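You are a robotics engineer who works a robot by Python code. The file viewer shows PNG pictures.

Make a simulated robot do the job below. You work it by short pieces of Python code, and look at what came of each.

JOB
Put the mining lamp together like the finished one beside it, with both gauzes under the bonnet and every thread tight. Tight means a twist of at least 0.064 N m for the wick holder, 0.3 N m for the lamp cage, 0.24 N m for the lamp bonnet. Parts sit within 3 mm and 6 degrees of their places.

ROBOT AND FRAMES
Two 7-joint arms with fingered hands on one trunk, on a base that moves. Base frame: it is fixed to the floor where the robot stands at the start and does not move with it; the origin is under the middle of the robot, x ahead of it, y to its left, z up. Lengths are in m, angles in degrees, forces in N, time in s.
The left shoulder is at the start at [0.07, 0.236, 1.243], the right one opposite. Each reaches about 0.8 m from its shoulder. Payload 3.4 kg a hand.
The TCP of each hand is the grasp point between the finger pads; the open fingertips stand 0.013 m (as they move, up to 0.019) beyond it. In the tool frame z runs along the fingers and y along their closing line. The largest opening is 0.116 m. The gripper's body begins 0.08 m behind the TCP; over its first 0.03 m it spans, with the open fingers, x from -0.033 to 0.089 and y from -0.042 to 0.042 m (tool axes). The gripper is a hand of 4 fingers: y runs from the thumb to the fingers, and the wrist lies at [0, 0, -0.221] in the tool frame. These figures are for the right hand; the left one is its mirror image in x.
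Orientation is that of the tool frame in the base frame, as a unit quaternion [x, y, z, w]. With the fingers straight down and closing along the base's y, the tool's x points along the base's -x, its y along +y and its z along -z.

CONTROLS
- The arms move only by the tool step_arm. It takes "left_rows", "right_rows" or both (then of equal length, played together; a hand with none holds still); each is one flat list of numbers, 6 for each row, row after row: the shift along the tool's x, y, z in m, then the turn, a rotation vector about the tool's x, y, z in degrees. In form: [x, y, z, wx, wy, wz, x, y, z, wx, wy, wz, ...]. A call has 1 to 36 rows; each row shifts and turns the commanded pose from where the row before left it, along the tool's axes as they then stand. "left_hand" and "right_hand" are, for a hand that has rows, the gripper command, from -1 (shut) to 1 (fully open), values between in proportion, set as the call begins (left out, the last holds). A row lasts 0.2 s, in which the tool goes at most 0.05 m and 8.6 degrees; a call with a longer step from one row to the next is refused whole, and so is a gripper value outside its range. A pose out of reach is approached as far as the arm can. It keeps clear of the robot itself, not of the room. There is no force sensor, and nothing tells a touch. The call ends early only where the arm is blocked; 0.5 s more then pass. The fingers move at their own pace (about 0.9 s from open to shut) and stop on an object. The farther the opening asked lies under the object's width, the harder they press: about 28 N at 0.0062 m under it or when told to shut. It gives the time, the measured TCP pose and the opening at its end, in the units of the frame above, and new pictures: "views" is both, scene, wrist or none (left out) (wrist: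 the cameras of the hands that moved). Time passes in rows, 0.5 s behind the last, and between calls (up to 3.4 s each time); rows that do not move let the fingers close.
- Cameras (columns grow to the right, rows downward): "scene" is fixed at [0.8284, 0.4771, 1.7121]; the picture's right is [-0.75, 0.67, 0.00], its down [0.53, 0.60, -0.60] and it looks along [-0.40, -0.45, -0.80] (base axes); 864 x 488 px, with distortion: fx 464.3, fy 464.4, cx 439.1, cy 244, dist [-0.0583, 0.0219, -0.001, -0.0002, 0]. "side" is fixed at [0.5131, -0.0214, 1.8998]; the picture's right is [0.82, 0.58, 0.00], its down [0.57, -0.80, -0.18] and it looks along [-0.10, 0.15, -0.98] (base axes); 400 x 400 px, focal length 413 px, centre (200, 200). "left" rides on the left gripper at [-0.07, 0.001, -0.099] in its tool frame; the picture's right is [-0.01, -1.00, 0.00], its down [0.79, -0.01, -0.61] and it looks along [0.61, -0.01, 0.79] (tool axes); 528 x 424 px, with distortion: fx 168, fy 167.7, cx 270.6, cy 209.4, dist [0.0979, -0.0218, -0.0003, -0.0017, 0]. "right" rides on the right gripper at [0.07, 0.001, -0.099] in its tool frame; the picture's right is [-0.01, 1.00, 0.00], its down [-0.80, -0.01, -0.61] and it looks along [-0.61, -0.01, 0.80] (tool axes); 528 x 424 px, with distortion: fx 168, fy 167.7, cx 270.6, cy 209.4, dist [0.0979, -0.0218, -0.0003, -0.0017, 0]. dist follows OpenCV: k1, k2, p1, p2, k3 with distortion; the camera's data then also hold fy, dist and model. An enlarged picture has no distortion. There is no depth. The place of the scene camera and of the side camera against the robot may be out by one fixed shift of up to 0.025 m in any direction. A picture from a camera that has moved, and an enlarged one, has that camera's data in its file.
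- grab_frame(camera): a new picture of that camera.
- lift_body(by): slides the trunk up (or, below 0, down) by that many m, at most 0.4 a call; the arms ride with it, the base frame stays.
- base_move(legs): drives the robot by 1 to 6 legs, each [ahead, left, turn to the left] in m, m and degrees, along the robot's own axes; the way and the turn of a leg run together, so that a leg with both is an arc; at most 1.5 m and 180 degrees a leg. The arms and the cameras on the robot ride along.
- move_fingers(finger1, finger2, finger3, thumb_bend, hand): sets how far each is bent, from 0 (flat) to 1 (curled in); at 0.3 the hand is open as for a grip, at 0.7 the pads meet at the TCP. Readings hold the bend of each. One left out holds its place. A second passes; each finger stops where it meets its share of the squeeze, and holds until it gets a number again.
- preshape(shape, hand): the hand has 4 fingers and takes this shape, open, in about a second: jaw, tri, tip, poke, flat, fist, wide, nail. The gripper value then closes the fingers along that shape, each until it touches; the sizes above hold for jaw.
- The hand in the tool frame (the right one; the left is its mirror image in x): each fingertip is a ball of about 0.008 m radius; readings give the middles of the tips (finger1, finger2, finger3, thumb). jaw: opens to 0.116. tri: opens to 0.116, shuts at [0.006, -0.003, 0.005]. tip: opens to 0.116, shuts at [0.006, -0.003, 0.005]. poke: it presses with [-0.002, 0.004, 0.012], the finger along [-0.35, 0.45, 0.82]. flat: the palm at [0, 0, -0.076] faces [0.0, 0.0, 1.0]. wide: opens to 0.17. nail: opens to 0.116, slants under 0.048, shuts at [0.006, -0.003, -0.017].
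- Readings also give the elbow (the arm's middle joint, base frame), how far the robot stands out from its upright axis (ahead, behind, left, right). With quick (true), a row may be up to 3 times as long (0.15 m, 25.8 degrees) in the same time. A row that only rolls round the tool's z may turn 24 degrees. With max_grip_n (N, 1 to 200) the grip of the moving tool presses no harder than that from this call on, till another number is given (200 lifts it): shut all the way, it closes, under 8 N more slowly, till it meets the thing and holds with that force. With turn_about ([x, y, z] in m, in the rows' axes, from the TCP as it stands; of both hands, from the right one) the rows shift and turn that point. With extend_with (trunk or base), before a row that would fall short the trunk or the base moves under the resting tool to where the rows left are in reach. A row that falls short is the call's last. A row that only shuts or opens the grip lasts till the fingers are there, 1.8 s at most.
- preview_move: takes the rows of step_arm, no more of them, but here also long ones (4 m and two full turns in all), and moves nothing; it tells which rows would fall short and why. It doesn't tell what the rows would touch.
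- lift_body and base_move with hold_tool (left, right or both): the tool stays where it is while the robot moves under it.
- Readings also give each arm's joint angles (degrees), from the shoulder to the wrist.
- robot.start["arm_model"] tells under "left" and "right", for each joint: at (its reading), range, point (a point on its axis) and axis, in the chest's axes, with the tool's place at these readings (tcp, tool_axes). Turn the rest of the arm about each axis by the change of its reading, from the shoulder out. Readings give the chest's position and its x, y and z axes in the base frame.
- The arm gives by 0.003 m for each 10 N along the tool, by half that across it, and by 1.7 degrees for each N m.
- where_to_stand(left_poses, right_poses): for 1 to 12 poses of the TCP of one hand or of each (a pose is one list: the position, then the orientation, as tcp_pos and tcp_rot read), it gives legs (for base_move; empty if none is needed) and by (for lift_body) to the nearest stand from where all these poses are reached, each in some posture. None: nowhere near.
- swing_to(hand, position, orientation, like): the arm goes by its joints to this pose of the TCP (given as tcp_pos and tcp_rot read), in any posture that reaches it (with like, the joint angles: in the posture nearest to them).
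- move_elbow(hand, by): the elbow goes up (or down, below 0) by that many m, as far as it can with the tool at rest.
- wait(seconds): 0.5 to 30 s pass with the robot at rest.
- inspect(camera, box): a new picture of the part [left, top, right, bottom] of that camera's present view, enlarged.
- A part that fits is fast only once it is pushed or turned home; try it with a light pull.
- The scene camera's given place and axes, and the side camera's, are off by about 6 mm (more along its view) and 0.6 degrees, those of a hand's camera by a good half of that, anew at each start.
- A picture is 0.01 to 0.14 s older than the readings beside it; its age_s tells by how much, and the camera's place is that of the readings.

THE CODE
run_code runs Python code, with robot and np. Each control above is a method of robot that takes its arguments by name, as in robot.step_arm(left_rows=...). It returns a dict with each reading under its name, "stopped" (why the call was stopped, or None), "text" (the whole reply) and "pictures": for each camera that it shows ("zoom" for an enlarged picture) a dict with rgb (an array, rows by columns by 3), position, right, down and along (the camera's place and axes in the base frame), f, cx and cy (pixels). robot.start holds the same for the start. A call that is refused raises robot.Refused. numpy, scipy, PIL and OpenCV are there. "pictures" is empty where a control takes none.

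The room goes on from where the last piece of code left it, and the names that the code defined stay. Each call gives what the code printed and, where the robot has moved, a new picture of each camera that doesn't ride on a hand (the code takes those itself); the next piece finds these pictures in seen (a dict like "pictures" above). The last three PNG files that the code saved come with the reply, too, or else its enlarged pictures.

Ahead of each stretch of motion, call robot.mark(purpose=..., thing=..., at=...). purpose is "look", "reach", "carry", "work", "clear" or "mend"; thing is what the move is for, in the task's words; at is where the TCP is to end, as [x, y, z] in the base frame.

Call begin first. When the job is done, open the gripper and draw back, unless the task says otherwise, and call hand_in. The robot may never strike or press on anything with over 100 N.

Request:
begin()

```text
The code runs in /workdir/runs/start0.
time: 0.0
left_tcp_pos: [0.4041, 0.2512, 1.2664]
left_tcp_rot: [0.0, 1.0, 0.0, 0.001]
left_gripper_width: 0.1158
left_shape: jaw
left_bend: [0.3, 0.3, 0.3, 0.3]
left_fingertips: [[-0.0197, 0.0667, 0.0054], [0.0186, 0.0661, 0.0048], [0.0189, -0.0659, 0.0046], [-0.0191, -0.0665, 0.0046]]
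left_joint angles: [-19.6, 133.3, 46.2, 101.0, -46.4, 97.7, -50.9]
left_elbow: [0.156, 0.4207, 1.4276]
right_tcp_pos: [0.3435, -0.0611, 1.2358]
right_tcp_rot: [0.0, 1.0, 0.001, 0.0]
right_gripper_width: 0.1159
right_shape: jaw
right_bend: [0.3, 0.3, 0.3, 0.3]
right_fingertips: [[0.0186, 0.0653, 0.0045], [-0.0194, 0.066, 0.0048], [-0.019, -0.0664, 0.005], [0.0192, -0.0664, 0.0049]]
right_joint angles: [127.9, 30.9, -89.4, 108.1, -52.7, 98.2, 170.2]
right_elbow: [0.2681, -0.353, 1.3999]
trunk travel left (down, up): [-0.75, 0.19]
robot x, y, heading: [0.0003, 0.0035, -0.2]
stands out: [0.5, 0.263, 0.499, 0.408]
chest position: [0.003, 0.0011, 1.2444]
chest axes: [[1.0, 0.0, -0.0022], [0.0, 1.0, -0.0006], [0.0022, 0.0006, 1.0]]
at 0 s; pictures: scene, side
```

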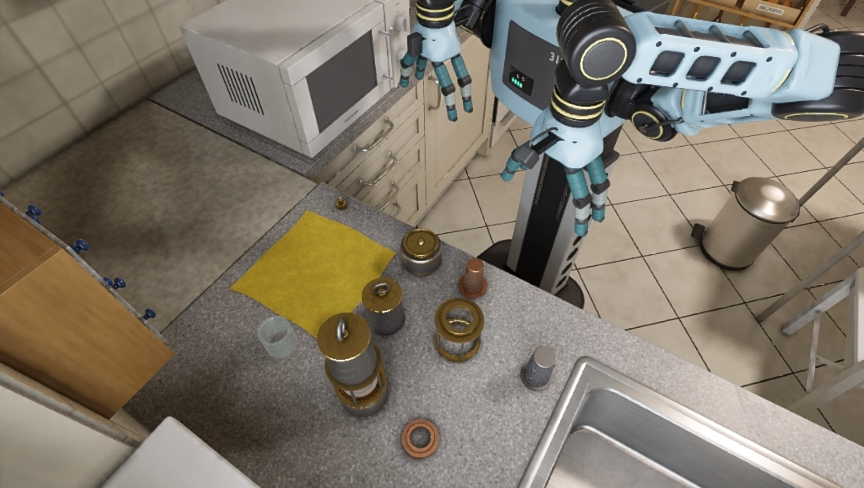

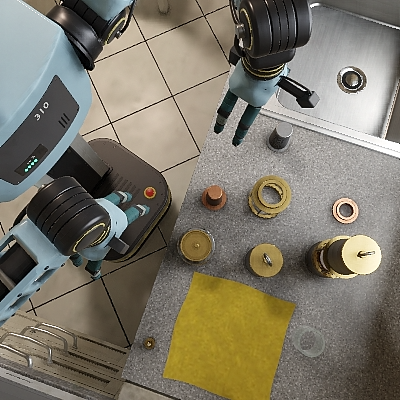

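```python
import json, cv2
from PIL import Image
print(robot.start.keys())
print(robot.start['arm_model'])
for k,v in robot.start['pictures'].items():
    print(k,{a:b for a,b in v.items() if a!='rgb'})
r=robot.inspect(camera='scene',box=[300,180,580,470])
print(r['text'])
z=r['pictures']['zoom'];print({a:b for a,b in z.items() if a!='rgb'},z['rgb'].shape)
Image.fromarray(z['rgb']).save('a.png')
r=robot.inspect(camera='side',box=[130,110,400,380])
z=r['pictures']['zoom'];print({a:b for a,b in z.items() if a!='rgb'},z['rgb'].shape)
Image.fromarray(z['rgb']).save('b.png')
```

```text
dict_keys(['stopped', 'text', 'time', 'left_tcp_pos', 'left_tcp_rot', 'left_gripper_width', 'left_shape', 'left_bend', 'left_fingertips', 'left_joint angles', 'left_elbow', 'right_tcp_pos', 'right_tcp_rot', 'right_gripper_width', 'right_shape', 'right_bend', 'right_fingertips', 'right_joint angles', 'right_elbow', 'trunk travel left (down, up)', 'robot x, y, heading', 'stands out', 'chest position', 'chest axes', 'pictures', 'arm_model'])
{'left': {'at': [-19.56, 133.26, 46.21, 101.02, -46.38, 97.71, -50.86], 'range': [[-66.0, 170.0], [-23.0, 147.0], [-147.0, 147.0], [2.0, 144.0], [-164.0, 164.0], [-115.0, 115.0], [-172.0, 172.0]], 'point': [[0.0672, 0.1685, 0.0003], [0.0672, 0.2354, 0.0004], [0.0859, 0.2951, 0.0534], [0.1533, 0.4203, 0.1849], [0.2389, 0.3773, 0.2178], [0.3975, 0.2484, 0.246], [0.3977, 0.2484, 0.191]], 'axis': [[0.0, -1.0, -0.0006], [0.9431, 0.0002, -0.3326], [-0.2279, -0.7279, -0.6467], [0.5132, 0.4746, -0.7151], [-0.7686, 0.6249, -0.1368], [0.6306, 0.7761, 0.003], [-0.0039, -0.0006, 1.0]], 'slides': [False, False, False, False, False, False, False], 'tcp': [0.3984, 0.2485, 0.0246], 'tool_axes': [[-1.0, -0.0009, -0.0039], [-0.0009, 1.0, 0.0006], [0.0039, 0.0006, -1.0]]}, 'right':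 {'at': [127.89, 30.88, -89.42, 108.08, -52.66, 98.24, 170.2], 'range': [[-66.0, 170.0], [-23.0, 147.0], [-147.0, 147.0], [2.0, 144.0], [-164.0, 164.0], [-115.0, 115.0], [-172.0, 172.0]], 'point': [[0.0672, -0.1699, 0.0001], [0.0672, -0.2368, 0.0001], [0.1227, -0.2789, 0.0434], [0.2636, -0.3527, 0.1539], [0.3019, -0.2643, 0.1852], [0.3367, -0.0631, 0.2151], [0.3369, -0.0631, 0.1601]], 'axis': [[0.0, -1.0, -0.0006], [0.6159, 0.0005, -0.7878], [0.6761, -0.5135, 0.5283], [-0.62, -0.0092, 0.7846], [0.1686, 0.975, 0.1446], [-0.9853, 0.1709, -0.0035], [0.0036, 0.0008, -1.0]], 'slides': [False, False, False, False, False, False, False], 'tcp': [0.3375, -0.0629, -0.0063], 'tool_axes': [[-1.0, 0.0008, -0.0036], [0.0008, 1.0, 0.0008], [0.0036, 0.0008, -1.0]]}}
scene {'position': array([0.8284, 0.4771, 1.7121]), 'right': array([-0.7451,  0.667 ,  0.    ]), 'down': array([ 0.533 ,  0.5954, -0.6012]), 'along': array([-0.401 , -0.448 , -0.7991]), 'f': 464.3, 'cx': 439.1, 'cy': 244.0, 'fy': 464.4, 'dist': array([-0.0583,  0.0219, -0.001 , -0.0002,  0.    ]), 'model': 'radial', 'age_s': 0.028}
right {'position': array([ 0.2726, -0.0618,  1.3342]), 'right': array([0.0093, 1.    , 0.001 ]), 'down': array([ 0.7952, -0.0081,  0.6064]), 'along': array([ 0.6064, -0.0049, -0.7952]), 'f': 168.0, 'cx': 270.6, 'cy': 209.4, 'fy': 167.7, 'dist': array([ 0.0979, -0.0218, -0.0003, -0.0017,  0.    ]), 'model': 'radial', 'age_s': 0.043}
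left {'position': array([0.4748, 0.2496, 1.3641]), 'right': array([ 0.0094, -1.    ,  0.0012]), 'down': array([-0.7939, -0.0066,  0.608 ]), 'along': array([-0.608 , -0.0067, -0.7939]), 'f': 168.0, 'cx': 270.6, 'cy': 209.4, 'fy': 167.7, 'dist': array([ 0.0979, -0.0218, -0.0003, -0.0017,  0.    ]), 'model': 'radial', 'age_s': 0.045}
side {'position': array([ 0.5131, -0.0214,  1.8998]), 'right': array([0.8165, 0.5774, 0.    ]), 'down': array([ 0.5682, -0.8035, -0.1777]), 'along': array([-0.1026,  0.1451, -0.9841]), 'f': 412.8, 'cx': 200.0, 'cy': 200.0, 'age_s': 0.032}
1.65 times; it has an f, cx and cy of its own
{'position': array([0.8284, 0.4771, 1.7121]), 'right': array([-0.7451,  0.667 ,  0.    ]), 'down': array([ 0.533 ,  0.5954, -0.6012]), 'along': array([-0.401 , -0.448 , -0.7991]), 'f': 766.4, 'cx': 430.3, 'cy': 106.1, 'age_s': 0.028} (486, 864, 3)
{'position': array([ 0.5131, -0.0214,  1.8998]), 'right': array([0.8165, 0.5774, 0.    ]), 'down': array([ 0.5682, -0.8035, -0.1777]), 'along': array([-0.1026,  0.1451, -0.9841]), 'f': 611.5, 'cx': 103.7, 'cy': 133.3, 'age_s': 0.032} (400, 400, 3)
at 0 s; pictures: a.png, b.png
```

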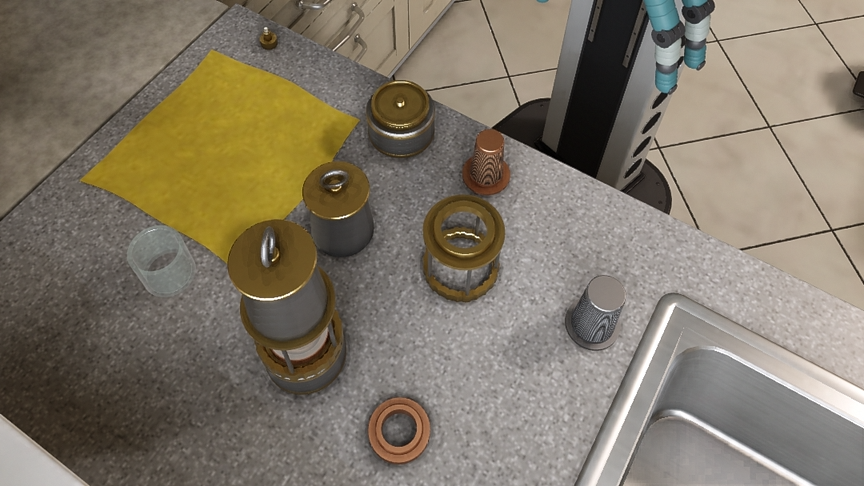

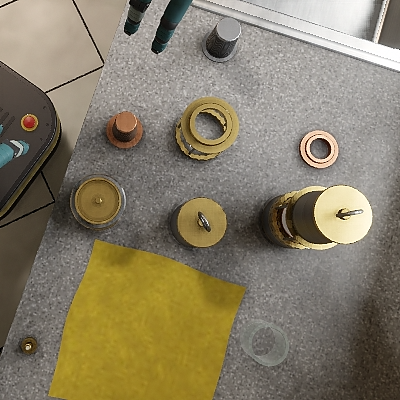

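```python
Z={}
def zoom(cam,box,name=None):
    r=robot.inspect(camera=cam,box=list(box))
    z=r['pictures']['zoom']
    if name: 
        Z[name]=z
        Image.fromarray(z['rgb']).save(name+'.png')
    return z
zoom('scene',[270,300,440,425],'s_fin')
zoom('scene',[380,215,520,305],'s_tank')
zoom('scene',[400,285,520,370],'s_cage')
```

```text
at 0 s; pictures: s_fin.png, s_tank.png, s_cage.png
```

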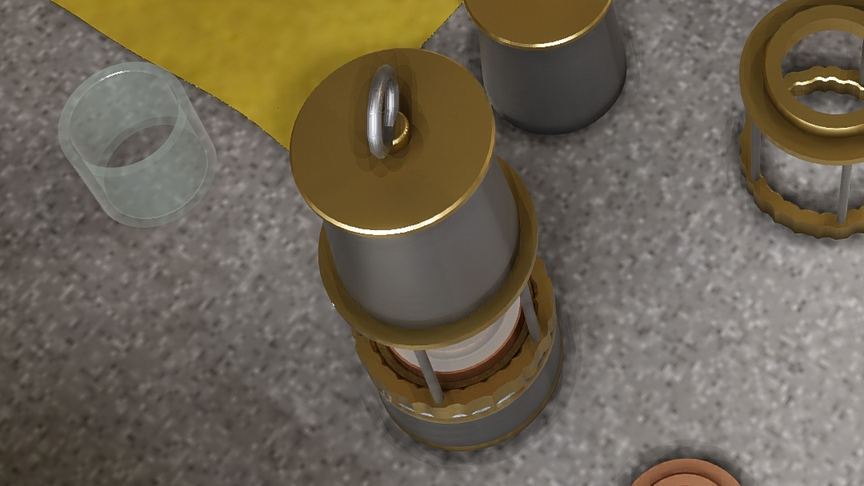

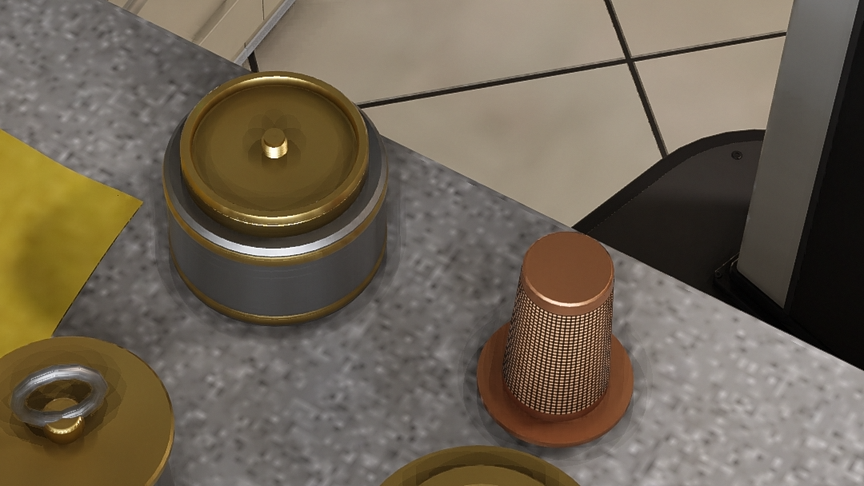

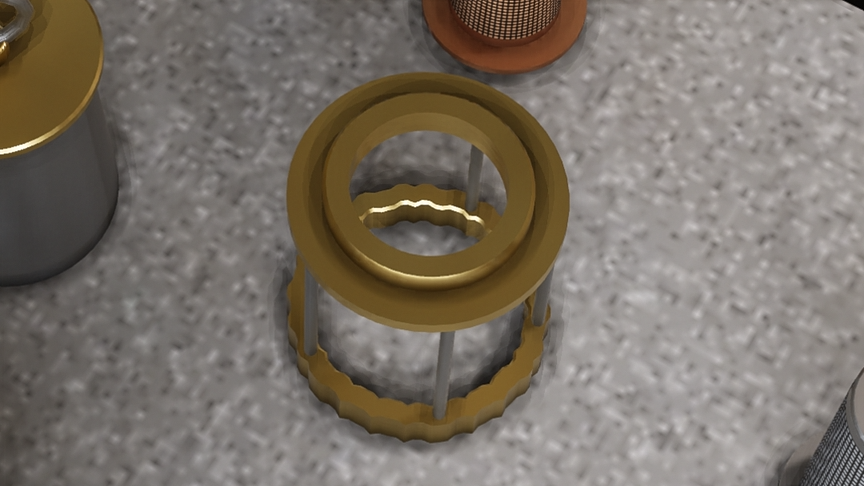

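```python
zoom('scene',[310,185,375,222],'s_wick')
zoom('scene',[375,410,470,465],'s_washer')
zoom('scene',[490,335,590,397],'s_outer')
```

```text
at 0 s; pictures: s_wick.png, s_washer.png, s_outer.png
```

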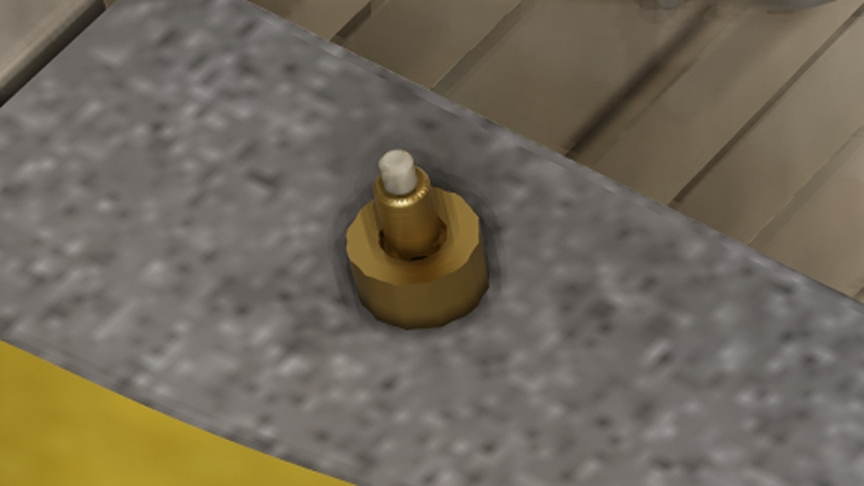

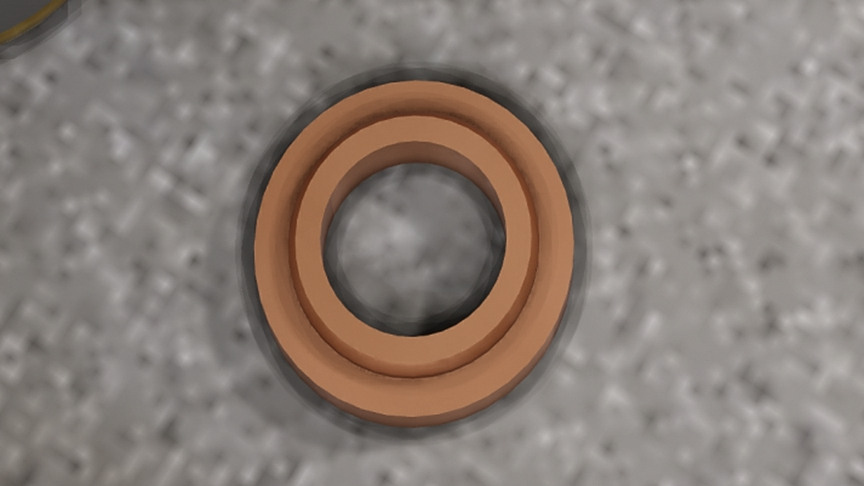

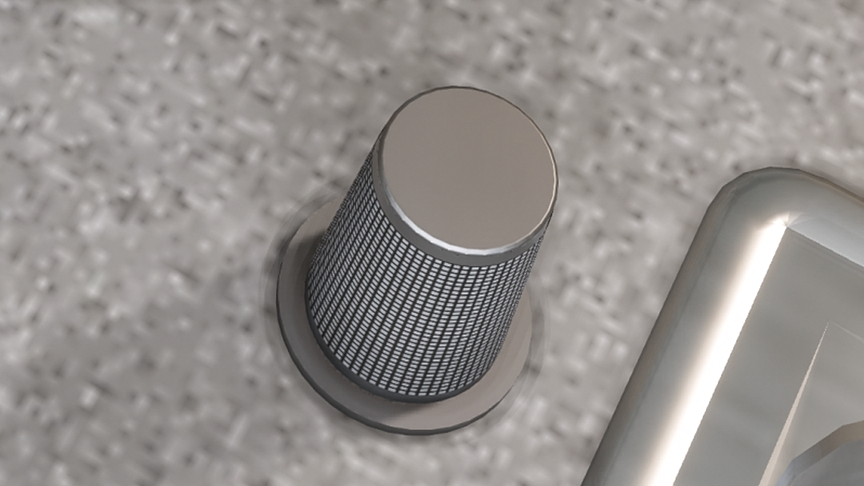

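```python
zoom('side',[300,220,390,290],'d_fin')
zoom('side',[165,175,235,270],'d_tank')
zoom('side',[125,320,175,370],'d_wick')
```

```text
at 0 s; pictures: d_fin.png, d_tank.png, d_wick.png
```

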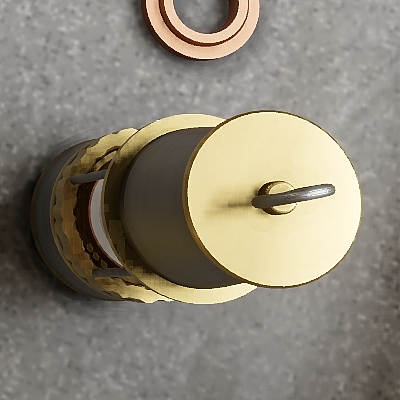

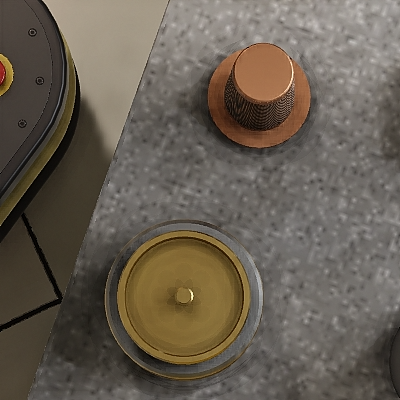

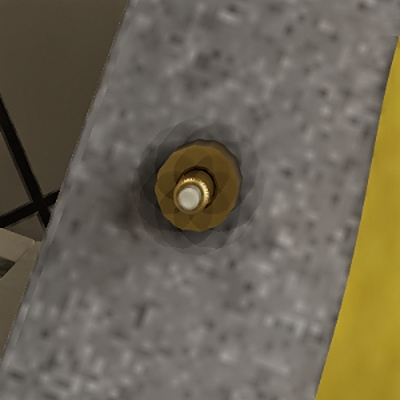

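```python
for c in ['left','right']:
    r=robot.grab_frame(camera=c)
    z=r['pictures'][c]; Z['h0'+c]=z
    Image.fromarray(z['rgb']).resize((1056,848),Image.LANCZOS).save('h0'+c+'.png')
zoom('scene',[240,305,320,370],'s_glass')
```

```text
at 0 s; pictures: h0left.png, h0right.png, s_glass.png
```

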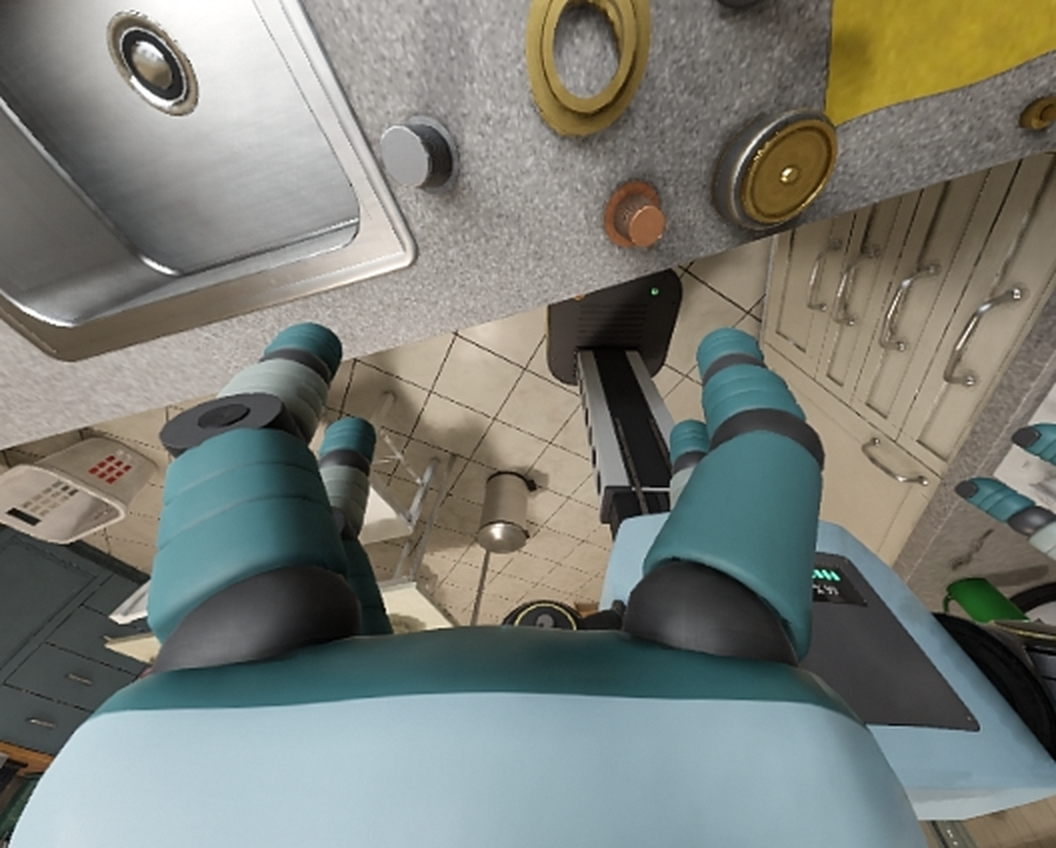

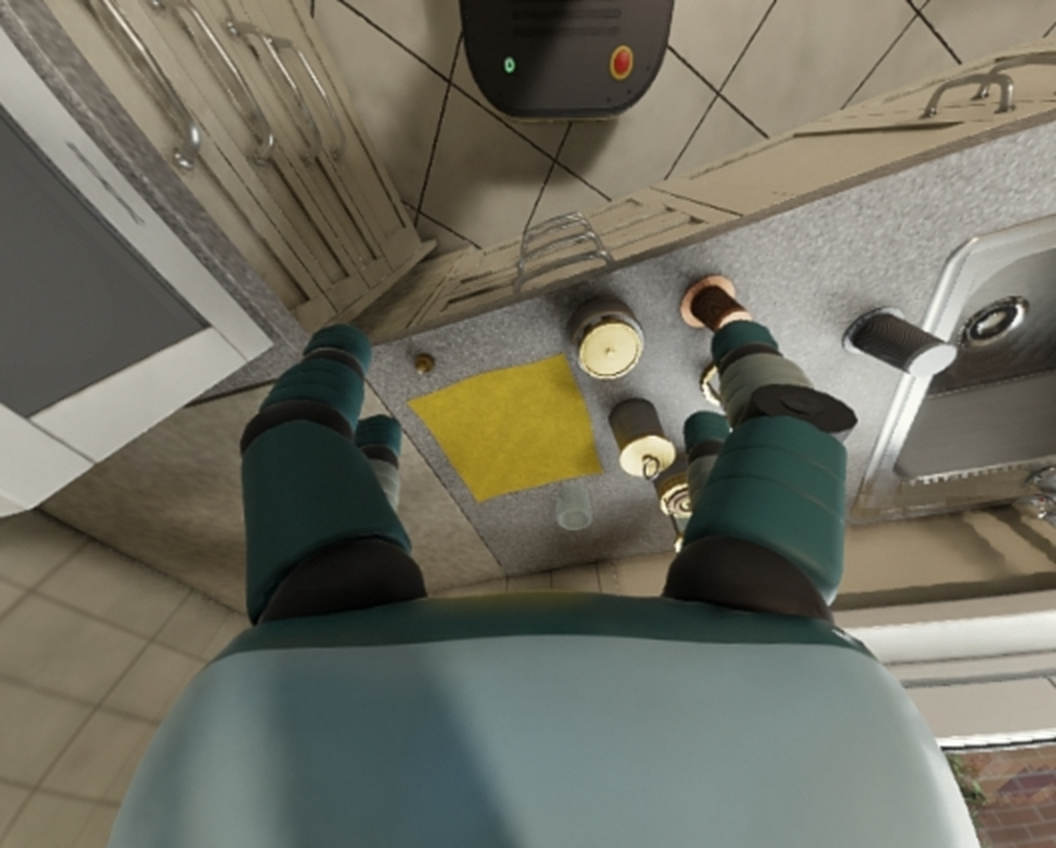

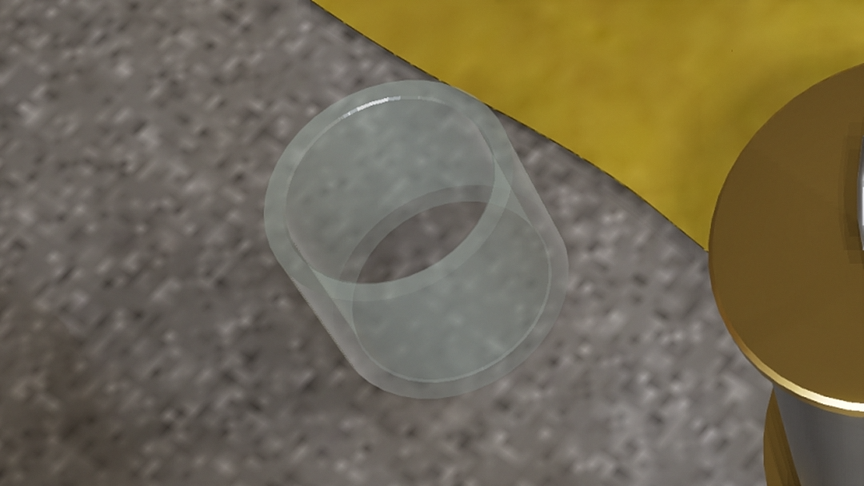

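```python
from scipy.spatial.transform import Rotation as Rot
from scipy.optimize import least_squares
np.set_printoptions(precision=4,suppress=True,linewidth=160)
def camR(c):
    R=np.array([c['right'],c['down'],c['along']],float)
    u,s,vt=np.linalg.svd(R); return u@vt
def ray(c,uv):
    uv=np.atleast_2d(np.array(uv,float))
    fy=c.get('fy',c['f'])
    if 'dist' in c:
        K=np.array([[c['f'],0,c['cx']],[0,fy,c['cy']],[0,0,1]])
        xy=cv2.undistortPointsIter(uv.reshape(-1,1,2),K,np.array(c['dist']),None,None,(3,100,1e-9)).reshape(-1,2)
    else:
        xy=np.c_[(uv[:,0]-c['cx'])/c['f'],(uv[:,1]-c['cy'])/fy]
    d=np.c_[xy,np.ones(len(xy))]@camR(c)
    return d/np.linalg.norm(d,axis=1)[:,None]
def proj(c,P):
    P=np.atleast_2d(np.array(P,float)); q=(P-c['position'])@camR(c).T
    x=q[:,0]/q[:,2];y=q[:,1]/q[:,2]
    if 'dist' in c:
        k1,k2,p1,p2,k3=c['dist'];r2=x*x+y*y;g=1+k1*r2+k2*r2**2+k3*r2**3
        x,y=x*g+2*p1*x*y+p2*(r2+2*x*x),y*g+p1*(r2+2*y*y)+2*p2*x*y
    return np.c_[c['f']*x+c['cx'],c.get('fy',c['f'])*y+c['cy']]
def tri(obs):
    A=np.zeros((3,3));b=np.zeros(3)
    for c,uv in obs:
        d=ray(c,uv)[0];M=np.eye(3)-np.outer(d,d);A+=M;b+=M@c['position']
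    p=np.linalg.solve(A,b)
    res=[np.linalg.norm(np.cross(p-c['position'],ray(c,uv)[0])) for c,uv in obs]
    return p,np.array(res)
def onz(c,uv,z):
    d=ray(c,uv);t=(z-c['position'][2])/d[:,2];return c['position']+d*t[:,None]
S=robot.start['pictures']['scene'];D=robot.start['pictures']['side']
L=Z['h0left'];Rr=Z['h0right']
print('stud',tri([(Z['s_tank'],(274,138)),(Z['d_tank'],(184,296))]),tri([(L,(790/2,175/2)),(Rr,(609/2,352/2))]))
print('inner top',tri([(Z['s_tank'],(568,268)),(Z['d_tank'],(263,72))]))
print('wick top',tri([(Z['s_wick'],(396,160)),(Z['d_wick'],(189,197))]))
print('outer top',tri([(S,(545,356)),(D,(283,130))]),tri([(L,(405/2,154/2)),(Rr,(938/2,358/2))]))
print('cloth',tri([(S,(395,252)),(D,(196,272))]),tri([(L,(828/2,125/2)),(Rr,(564/2,354/2))]))
print('cloth',tri([(S,(307,210)),(D,(163,377))]))
print('cloth',tri([(S,(231,288)),(D,(272,402))]))
print('washer',tri([(S,(420.5,438)),(D,(345,211))]))
zoom('left',[170,0,430,130],'hl1');zoom('right',[190,125,370,275],'hr1');zoom('right',[370,125,500,215],'hr2')
```

```text
stud (array([0.4707, 0.0254, 0.9599]), array([0.0027, 0.0027])) (array([0.4545, 0.0184, 0.9639]), array([0.0007, 0.0007]))
inner top (array([0.4363, 0.1482, 0.9733]), array([0.003, 0.003]))
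wick top (array([ 0.5108, -0.2173,  0.923 ]), array([0.0029, 0.0029]))
outer top (array([0.4814, 0.3616, 0.9762]), array([0.0026, 0.0026])) (array([0.4664, 0.3683, 0.9789]), array([0.0025, 0.0025]))
cloth (array([ 0.5043, -0.0235,  0.9009]), array([0.0029, 0.0029])) (array([ 0.4878, -0.0321,  0.9044]), array([0.0012, 0.0012]))
cloth (array([ 0.5798, -0.2612,  0.8934]), array([0.0027, 0.0027]))
cloth (array([ 0.8111, -0.1596,  0.9192]), array([0.0073, 0.0073]))
washer (array([0.7152, 0.3065, 0.9041]), array([0.0016, 0.0016]))
at 0 s; pictures: hl1.png, hr1.png, hr2.png
```

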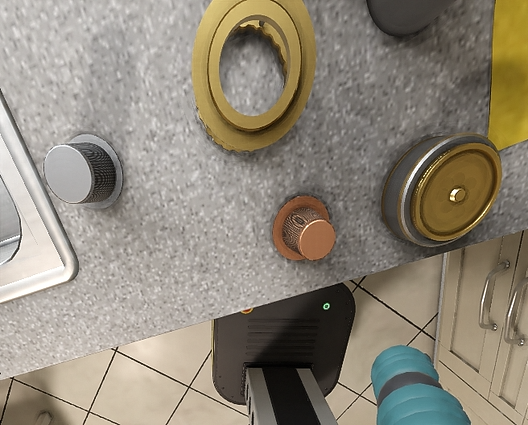

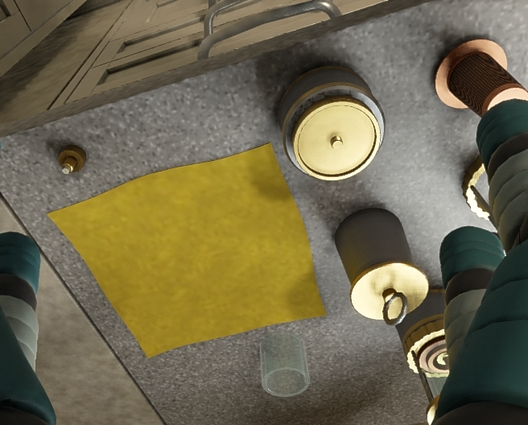

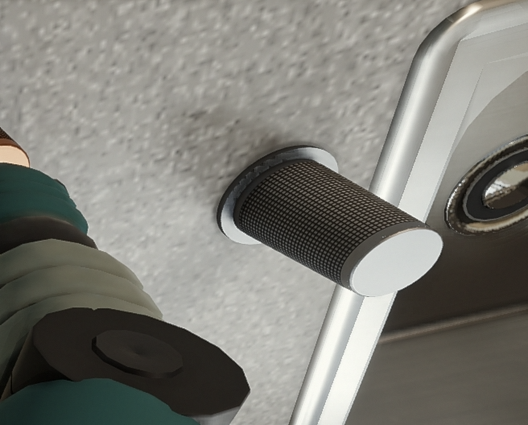

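```python
def tiles(cam,xs,ys,w,h):
    return [zoom(cam,[x,y,x+w,y+h]) for x in xs for y in ys]
T0={}
T0['scene']=tiles('scene',[130,370,576],[170,325],288,162)
T0['side']=tiles('side',[110,190,267],[90,180,267],133,133)
T0['left']=tiles('left',[0,176,352],[0,70],176,141)
T0['right']=tiles('right',[170,352],[50,160],176,141)
X0,X1,Y0,Y1,RES=0.25,0.95,-0.35,0.75,0.0005
def ortho(tl,z,fix=None):
    xs=np.arange(X0,X1,RES);ys=np.arange(Y0,Y1,RES)
    G=np.stack(np.meshgrid(xs,ys,indexing='ij'),-1).reshape(-1,2);P=np.c_[G,np.full(len(G),z)]
    out=np.zeros((len(xs),len(ys),3),np.uint8);best=np.zeros((len(xs),len(ys)))
    for c in tl:
        cc=fix(c) if fix else c
        uv=proj(cc,P).reshape(len(xs),len(ys),2).astype(np.float32)
        H,W=c['rgb'].shape[:2]
        m=np.minimum(np.minimum(uv[...,0],W-1-uv[...,0]),np.minimum(uv[...,1],H-1-uv[...,1]))
        im=cv2.remap(c['rgb'],uv[...,0],uv[...,1],cv2.INTER_CUBIC)
        k=m>best;out[k]=im[k];best[k]=m[k]
    return out
O={k:ortho(T0[k],0.9) for k in T0}
im=np.vstack([np.hstack([O['scene'],O['side']]),np.hstack([O['left'],O['right']])])
Image.fromarray(im).resize((im.shape[1]//3,im.shape[0]//3),Image.LANCZOS).save('o.png')
```

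```text
at 0 s; pictures: o.png
```

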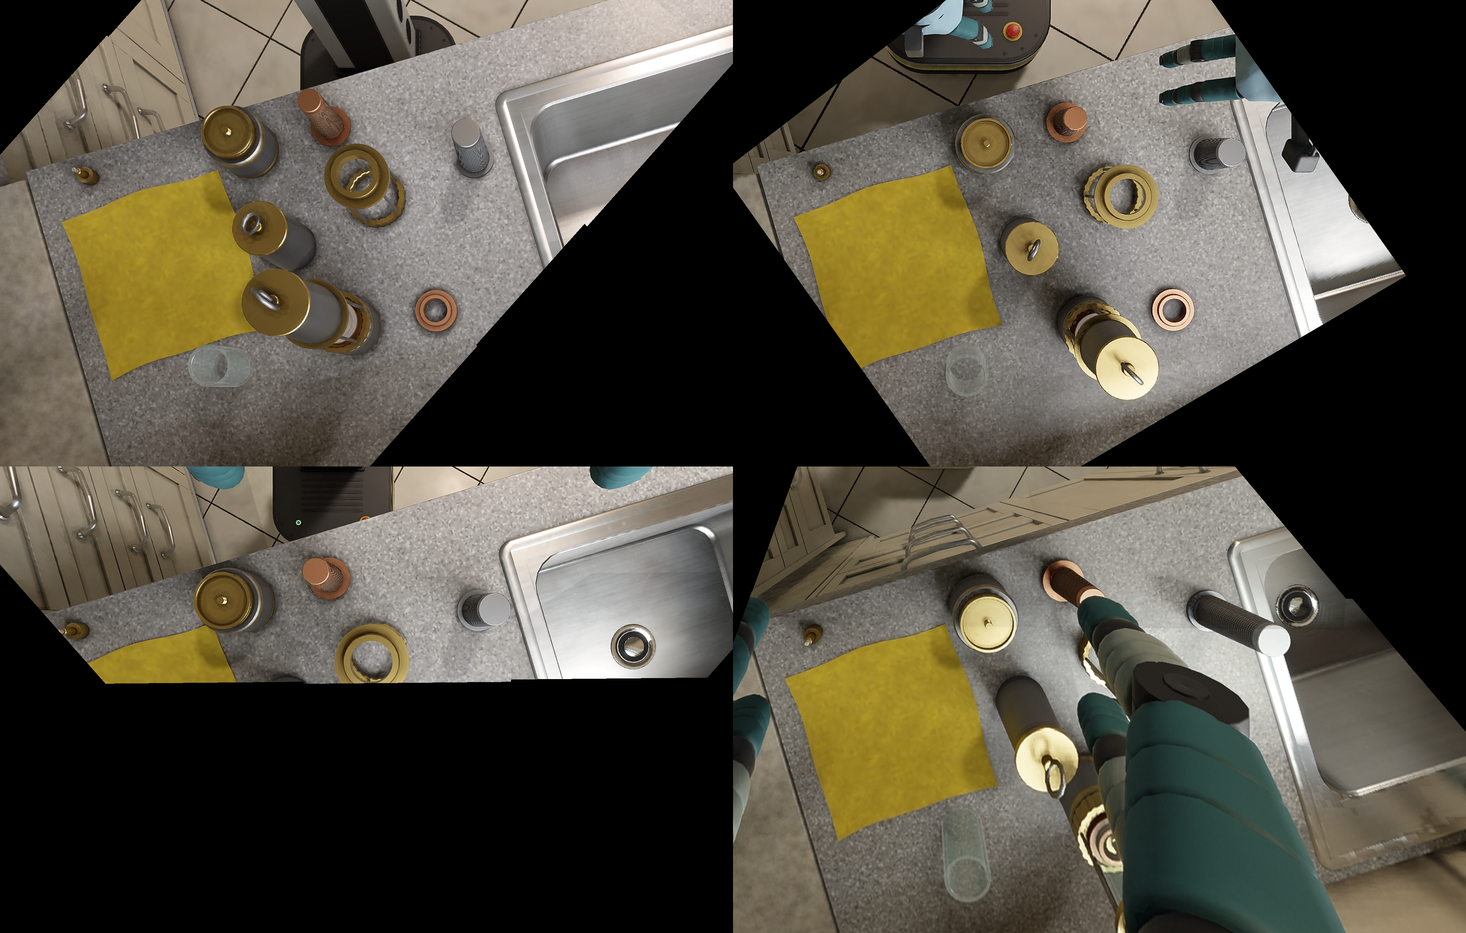

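```python
def hp(im):
    g=cv2.cvtColor(im,cv2.COLOR_RGB2GRAY).astype(np.float32)
    a=cv2.GaussianBlur(g,(0,0),1.5);b=cv2.GaussianBlur(g,(0,0),7)
    return (a-b)/(b+10)
def cmask(im):
    hsv=cv2.cvtColor(cv2.GaussianBlur(im,(0,0),2),cv2.COLOR_RGB2HSV)
    return (hsv[...,1]<60)&(hsv[...,2]>45)
def oncounter(x,y):
    # front edge line and sink
    return (x>0.52-0.27*(y+0.30)+0.02) and (y>-0.29+0.27*(x-0.52)+0.02) and (y<0.38+0.27*(x-0.40))
def match(A,B,step=40,hw=30,sr=60,thr=0.55):
    a=hp(A);b=hp(B);ma=cmask(A);out=[]
    for i in range(hw+sr,A.shape[0]-hw-sr,step):
        for j in range(hw+sr,A.shape[1]-hw-sr,step):
            if not oncounter(X0+i*RES,Y0+j*RES):continue
            if ma[i-hw:i+hw,j-hw:j+hw].mean()<0.99:continue
            t=a[i-hw:i+hw+1,j-hw:j+hw+1]
            if t.std()<0.01 or np.abs(t).max()>0.35:continue
            r=cv2.matchTemplate(b[i-hw-sr:i+hw+sr+1,j-hw-sr:j+hw+sr+1],t,cv2.TM_CCOEFF_NORMED)
            _,mx,_,(u,v)=cv2.minMaxLoc(r)
            if mx<thr or u in(0,2*sr) or v in (0,2*sr):continue
            du=0.5*(r[v,u-1]-r[v,u+1])/(r[v,u-1]-2*r[v,u]+r[v,u+1]);dv=0.5*(r[v-1,u]-r[v+1,u])/(r[v-1,u]-2*r[v,u]+r[v+1,u])
            out.append([X0+i*RES,Y0+j*RES,X0+(i+v+dv-sr)*RES,Y0+(j+u+du-sr)*RES,mx])
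    return np.array(out)
M={}
for a,b in [('side','scene'),('side','left'),('side','right'),('scene','left'),('scene','right'),('left','right')]:
    m=match(O[a],O[b]);M[a,b]=m
    print(a,b,len(m),np.median(m[:,2:4]-m[:,:2],0) if len(m) else None,np.std(m[:,2:4]-m[:,:2],0) if len(m) else None)
zoom('scene',[390,40,490,130],'s_rf');zoom('scene',[490,150,620,245],'s_lf');zoom('side',[200,90,270,160],'d_lf')
```

```text
side scene 234 [ 0.0052 -0.0003] [0.002 0.003]
side left 87 [-0.014  -0.0019] [0.0075 0.0087]
side right 136 [-0.0094 -0.0054] [0.0035 0.0018]
scene left 106 [-0.0212  0.0015] [0.0082 0.0091]
scene right 144 [-0.0143 -0.0055] [0.0066 0.0035]
left right 54 [-0.0001 -0.005 ] [0.0007 0.0016]
at 0 s; pictures: s_rf.png, s_lf.png, d_lf.png
```

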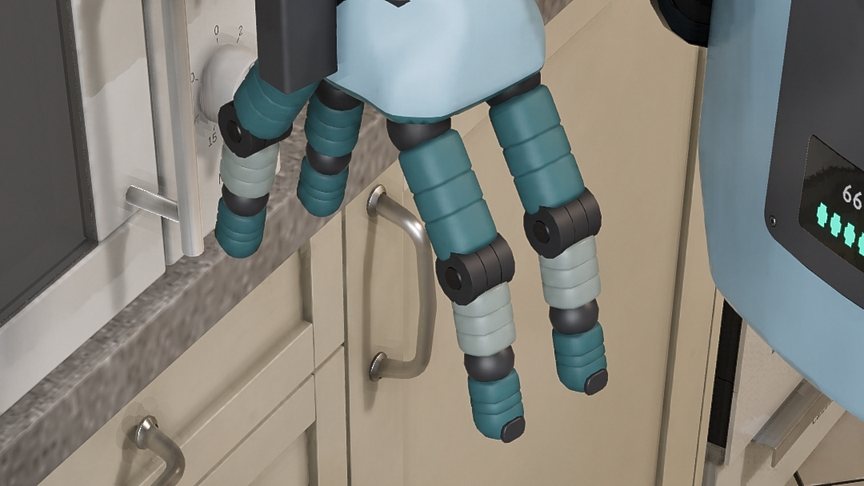

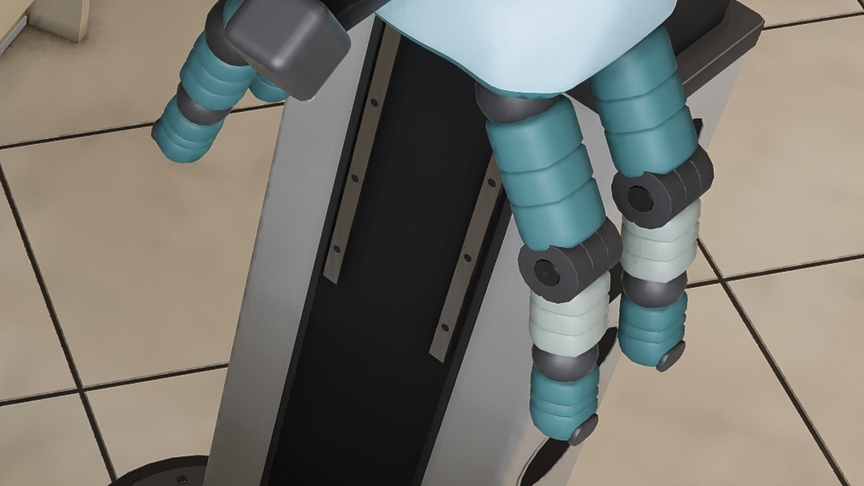

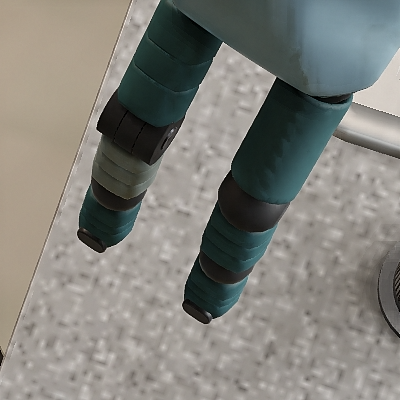

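```python
zoom('left',[110,140,410,260],'hl_f');zoom('right',[110,140,410,260],'hr_f');zoom('side',[65,180,165,285],'d_rf')
st=robot.start
def tips_base(r,h):
    R=Rot.from_quat(r[h+'_tcp_rot']).as_matrix()
    return np.array(r[h+'_tcp_pos'])+np.array(r[h+'_fingertips'])@R.T
print(st['left_tcp_pos'],st['left_tcp_rot'],st['left_fingertips'])
for n,h in [('hl_f','left'),('hr_f','right'),('d_rf','right'),('s_rf','right'),('s_lf','left'),('d_lf','left')]:
    print(n,Z[n]['f'],proj(Z[n],tips_base(st,h)).round(1).tolist())
```

```text
[0.4041, 0.2512, 1.2664] [0.0, 1.0, 0.0, 0.001] [[-0.0197, 0.0667, 0.0054], [0.0186, 0.0661, 0.0048], [0.0189, -0.0659, 0.0046], [-0.0191, -0.0665, 0.0046]]
hl_f 313.3 [[87.9, 166.2], [120.9, 248.0], [425.7, 250.8], [458.3, 171.7]]
hr_f 313.3 [[463.9, 170.4], [434.9, 249.4], [131.6, 250.4], [100.4, 171.3]]
d_rf 1572.5 [[203.0, 56.0], [274.3, 104.9], [83.9, 359.3], [12.4, 306.1]]
s_rf 2463.4 [[611.4, 287.1], [527.3, 336.9], [262.8, 160.3], [347.5, 118.2]]
s_lf 2354.2 [[613.4, 325.2], [702.8, 247.6], [317.1, -9.6], [224.6, 50.6]]
d_lf 2358.7 [[422.3, -91.9], [312.2, -161.4], [52.5, 187.9], [161.3, 263.2]]
at 0 s; pictures: hl_f.png, hr_f.png, d_rf.png
```

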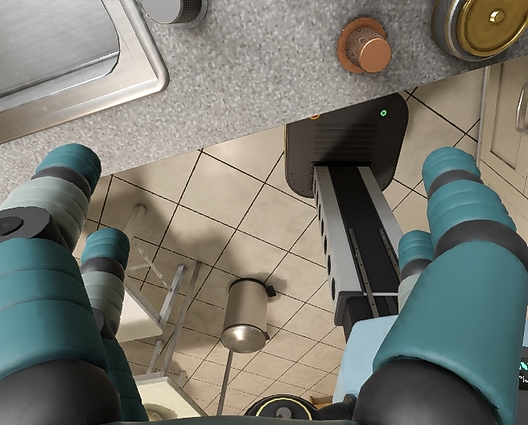

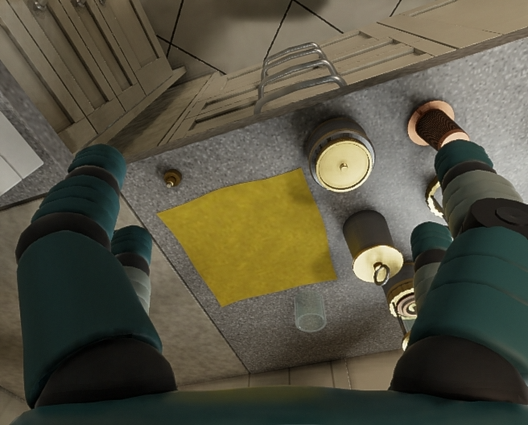

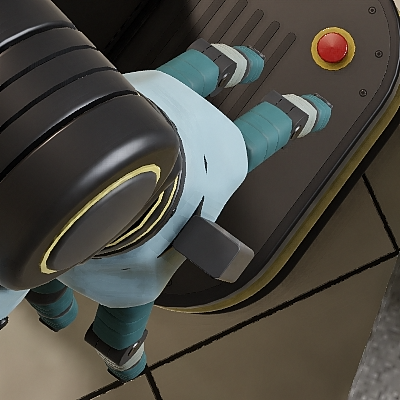

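```python
CAL={k:np.zeros(6) for k in ['scene','side','left','right']}
def fixc(c,name,cal=None):
    v=(cal or CAL)[name];R=camR(c)
    d=dict(c);d['position']=np.array(c['position'])+v[:3]@R
    R2=Rot.from_rotvec(v[3:]).as_matrix()@R
    d['right'],d['down'],d['along']=R2
    return d
def nod(c):
    return {k:v for k,v in c.items() if k not in('rgb','dist','fy')}
base={'scene':nod(S),'side':nod(D),'left':nod(L),'right':nod(Rr)}
PAIRS=[]
for (a,b),m in M.items():
    d=m[:,2:4]-m[:,:2];k=np.linalg.norm(d-np.median(d,0),axis=1)<0.012;m=m[k]
    PAIRS.append((a,base[a],proj(base[a],np.c_[m[:,:2],np.full(len(m),.9)]),b,base[b],proj(base[b],np.c_[m[:,2:4],np.full(len(m),.9)])))
nomR=np.array([[0.019,0.066,0.005],[-0.019,0.066,0.005],[-0.019,-0.066,0.005],[0.019,-0.066,0.005]])
def tipsn(r,h):
    n=nomR*([1,1,1] if h=='right' else [-1,1,1])
    return np.array(r[h+'_tcp_pos'])+n@Rot.from_quat(r[h+'_tcp_rot']).as_matrix().T
tl,tr=tipsn(st,'left'),tipsn(st,'right')
PTS=[('left',Z['hl_f'],tl,[(75,166),(107,248),(417,248),(449,169)]),
('right',Z['hr_f'],tr,[(459,164),(431,242),(132,245),(100,168)]),
('side',Z['d_rf'],tr,[(248,63),(314,112),(126,364),(58,312)]),
('scene',Z['s_rf'],tr,[(580,368),(497,415),(239,235),(320,196)]),
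('scene',Z['s_lf'],tl[[0,1,3]],[(563,409),(651,336),(182,134)]),
('side',Z['d_lf'],tl[[2,3]],[(105,222),(213,290)])]
names=['scene','side','left','right']
def unpack(x): return {n:x[6*i:6*i+6] for i,n in enumerate(names)},x[24],x[25:28]
def resid(x,show=False):
    cal,h,sh=unpack(x);r=[]
    for a,ca,ua,b,cb,ub in PAIRS:
        e=(onz(fixc(ca,a,cal),ua,h)-onz(fixc(cb,b,cal),ub,h))[:,:2]
        if show:print(a,b,len(e),np.median(np.abs(e),0)*1e3,e.mean(0)*1e3)
        r.append(e.ravel()/0.0006)
    for n,c,P,uv in PTS:
        cc=fixc(c,n,cal);dist=(P-cc['position'])@cc['along']
        e=(proj(cc,P)-uv)*dist[:,None]/c['f']
        if show:print(n,(e*1e3).round(1).tolist())
        r.append(e.ravel()/0.0008)
    for n in names:
        v=cal[n]
        if n in('scene','side'): r+= [(v[:3]@camR(base[n])-sh)/0.005,v[3:]/np.radians(0.5)]
        else: r+=[v[:3]/0.0025,v[3:]/np.radians(0.3)]
    r.append(sh/0.015)
    return np.concatenate(r)
x0=np.zeros(28);x0[24]=0.9
s=least_squares(resid,x0,loss='soft_l1',x_scale=0.001)
resid(s.x,True);CAL,H0,sh=unpack(s.x);print(CAL,H0,sh)
print(np.sqrt(np.diag(np.linalg.inv(s.jac.T@s.jac)))*1e3)
```

```text
side scene 231 [0.0371 0.0638] [0.0468 0.0531]
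side left 75 [0.0487 0.0633] [-0.011   0.0166]
side right 136 [0.0488 0.0357] [-0.0062 -0.0119]
scene left 86 [0.0988 0.0876] [ 0.0163 -0.0472]
scene right 142 [0.0601 0.0996] [0.0075 0.0087]
left right 54 [0.0429 0.0529] [ 0.0057 -0.0073]
left [[-0.3, -0.2], [0.7, -0.5], [-0.6, 0.4], [-1.5, -0.1]]
right [[-0.2, -0.4], [-0.5, 0.0], [0.2, 0.2], [0.7, -0.3]]
side [[-1.5, 0.7], [-0.3, 0.9], [0.8, -0.8], [0.2, -0.9]]
scene [[-0.1, -0.8], [-0.8, -0.4], [-1.2, -0.6], [-0.2, -1.5]]
scene [[-0.8, 0.1], [-0.4, -0.2], [0.5, 0.5]]
side [[0.2, -2.0], [0.1, -0.6]]
{'scene': array([ 0.0074, -0.0192, -0.0088, -0.0031, -0.0052,  0.0049]), 'side': array([-0.0134, -0.0039, -0.0138, -0.0015,  0.0028,  0.0052]), 'left': array([ 0.0049,  0.0009,  0.0013, -0.0011, -0.0001,  0.0008]), 'right': array([ 0.0006,  0.0022, -0.0023,  0.0012, -0.0034, -0.0047])} 0.9091511170127027 [-0.0115 -0.0043  0.0157]
[1.0836 0.5546 1.1398 0.4595 1.0465 1.2671 0.9146 0.759  1.0478 0.7281 1.034  1.5329 0.4981 0.4962 0.5707 1.6634 1.2195 1.3407 0.3952 0.3554 0.3826 0.3042
 1.0103 1.2589 0.6912 3.578  3.8965 4.0894]
at 0 s; pictures: none, as the robot has not moved
```

```python
def zc(cam,box,name=None):
    z=fixc(zoom(cam,box),cam); z['cam']=cam
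    if name: Z[name]=z
    return z
FULL={'scene':fixc(S,'scene'),'side':fixc(D,'side')}
def zat(cam,P,half,name=None,full=None):
    if full is None:
        full=FULL[cam] if cam in FULL else fixc(robot.grab_frame(camera=cam)['pictures'][cam],cam)
    H,W=full['rgb'].shape[:2]
    u,v=proj(full,P)[0];d=(np.array(P)-full['position'])@full['along'];hh=half*full['f']/d
    hh=max(hh,H/12);hw=hh*W/H
    box=[max(0,u-hw),max(0,v-hh),min(W,u+hw),min(H,v+hh)]
    return zc(cam,[int(round(b)) for b in box],name)
def circ(c,z,r,n=90,a0=0,a1=360):
    a=np.radians(np.linspace(a0,a1,n));return np.c_[c[0]+r*np.cos(a),c[1]+r*np.sin(a),np.full(n,z)]
def overlay(c,curves,scale=1,crop=None):
    im=cv2.resize(c['rgb'],None,fx=scale,fy=scale,interpolation=cv2.INTER_CUBIC)
    cols=[(255,0,0),(0,255,0),(0,120,255),(255,0,255),(0,255,255),(255,255,255),(255,128,0)]
    for i,P in enumerate(curves):
        for u,v in (proj(c,P)+0.5)*scale-0.5:
            if abs(u)<1e4 and abs(v)<1e4: cv2.circle(im,(int(u*16),int(v*16)),14,cols[i%7],-1,cv2.LINE_AA,4)
    return im
def sq(im):
    H,W=im.shape[:2]
    return im[:,(W-H)//2:(W+H)//2] if W>H else im
def sheet(ims,name,h=None):
    h=h or max(i.shape[0] for i in ims)
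    Image.fromarray(np.hstack([cv2.resize(i,(int(i.shape[1]*h/i.shape[0]),h),interpolation=cv2.INTER_CUBIC) for i in ims])).save(name+'.png')
f=lambda n,cam:fixc(Z[n],cam)
print('stud',tri([(f('s_tank','scene'),(274,138)),(f('d_tank','side'),(184,296))]))
print('inner',tri([(f('s_tank','scene'),(568,268)),(f('d_tank','side'),(263,72))]))
print('wick',tri([(f('s_wick','scene'),(396,160)),(f('d_wick','side'),(189,197))]))
for n,uv,uv2 in [('outer',(545,356),(283,130)),('washer',(420.5,438),(345,211)),('cage',(459.5,317),(271,194)),('bonnet',(382,294),(266,260)),('glass',(274,332),(310,342)),('fin',(345,337),(362,254))]:
    print(n,tri([(FULL['scene'],uv),(FULL['side'],uv2)]))
```

```text
stud (array([0.454 , 0.0204, 0.9758]), array([0.0003, 0.0003]))
inner (array([0.4189, 0.1431, 0.9885]), array([0.0002, 0.0002]))
wick (array([ 0.4952, -0.2215,  0.9406]), array([0.0002, 0.0002]))
outer (array([0.463 , 0.3577, 0.9892]), array([0.0005, 0.0005]))
washer (array([0.698 , 0.3031, 0.9157]), array([0.0005, 0.0005]))
cage (array([0.5253, 0.2105, 1.0016]), array([0.0002, 0.0002]))
bonnet (array([0.5984, 0.082 , 1.0005]), array([0.0002, 0.0002]))
glass (array([ 0.7834, -0.0061,  0.9594]), array([0.0011, 0.0011]))
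fin (array([0.7218, 0.1782, 1.1411]), array([0.0008, 0.0008]))
at 0 s; pictures: none, as the robot has not moved
```

```python
from scipy.ndimage import map_coordinates
rough={'tank':(0.454,0.0204,0.95,0.062),'inner':(0.4189,0.1431,0.95,0.055),'wick':(0.4952,-0.2215,0.925,0.03),'outer':(0.463,0.3577,0.95,0.06),'washer':(0.698,0.3031,0.915,0.04),'cage':(0.5253,0.2105,0.955,0.075),'bonnet':(0.5984,0.082,0.965,0.08),'glass':(0.7834,-0.0061,0.935,0.05),'fin':(0.7218,0.1782,1.04,0.13)}
for n,(x,y,z,h) in rough.items():
    for cam in ['scene','side']: zat(cam,(x,y,z),h,n+'_'+cam)
def rayrz(c,uv,ax):
    # for points on the near/far side in the plane through camera & axis, or silhouette: returns r,z at closest approach
    d=ray(c,uv);p=c['position'];o=[]
    for e in d:
        t=((np.array(ax)-p[:2])@e[:2])/(e[:2]@e[:2]);q=p+t*e;o.append((np.linalg.norm(q[:2]-ax),q[2]))
    return np.array(o)
def big(n,scale=2):
    ims=[cv2.resize(sq(Z[n+'_'+c]['rgb']),None,fx=scale,fy=scale,interpolation=cv2.INTER_CUBIC) for c in['scene','side']]
    return ims
for n in ['tank','cage','fin']: sheet(big(n),'v_'+n)
```

```text
at 0 s; pictures: v_tank.png, v_cage.png, v_fin.png
```

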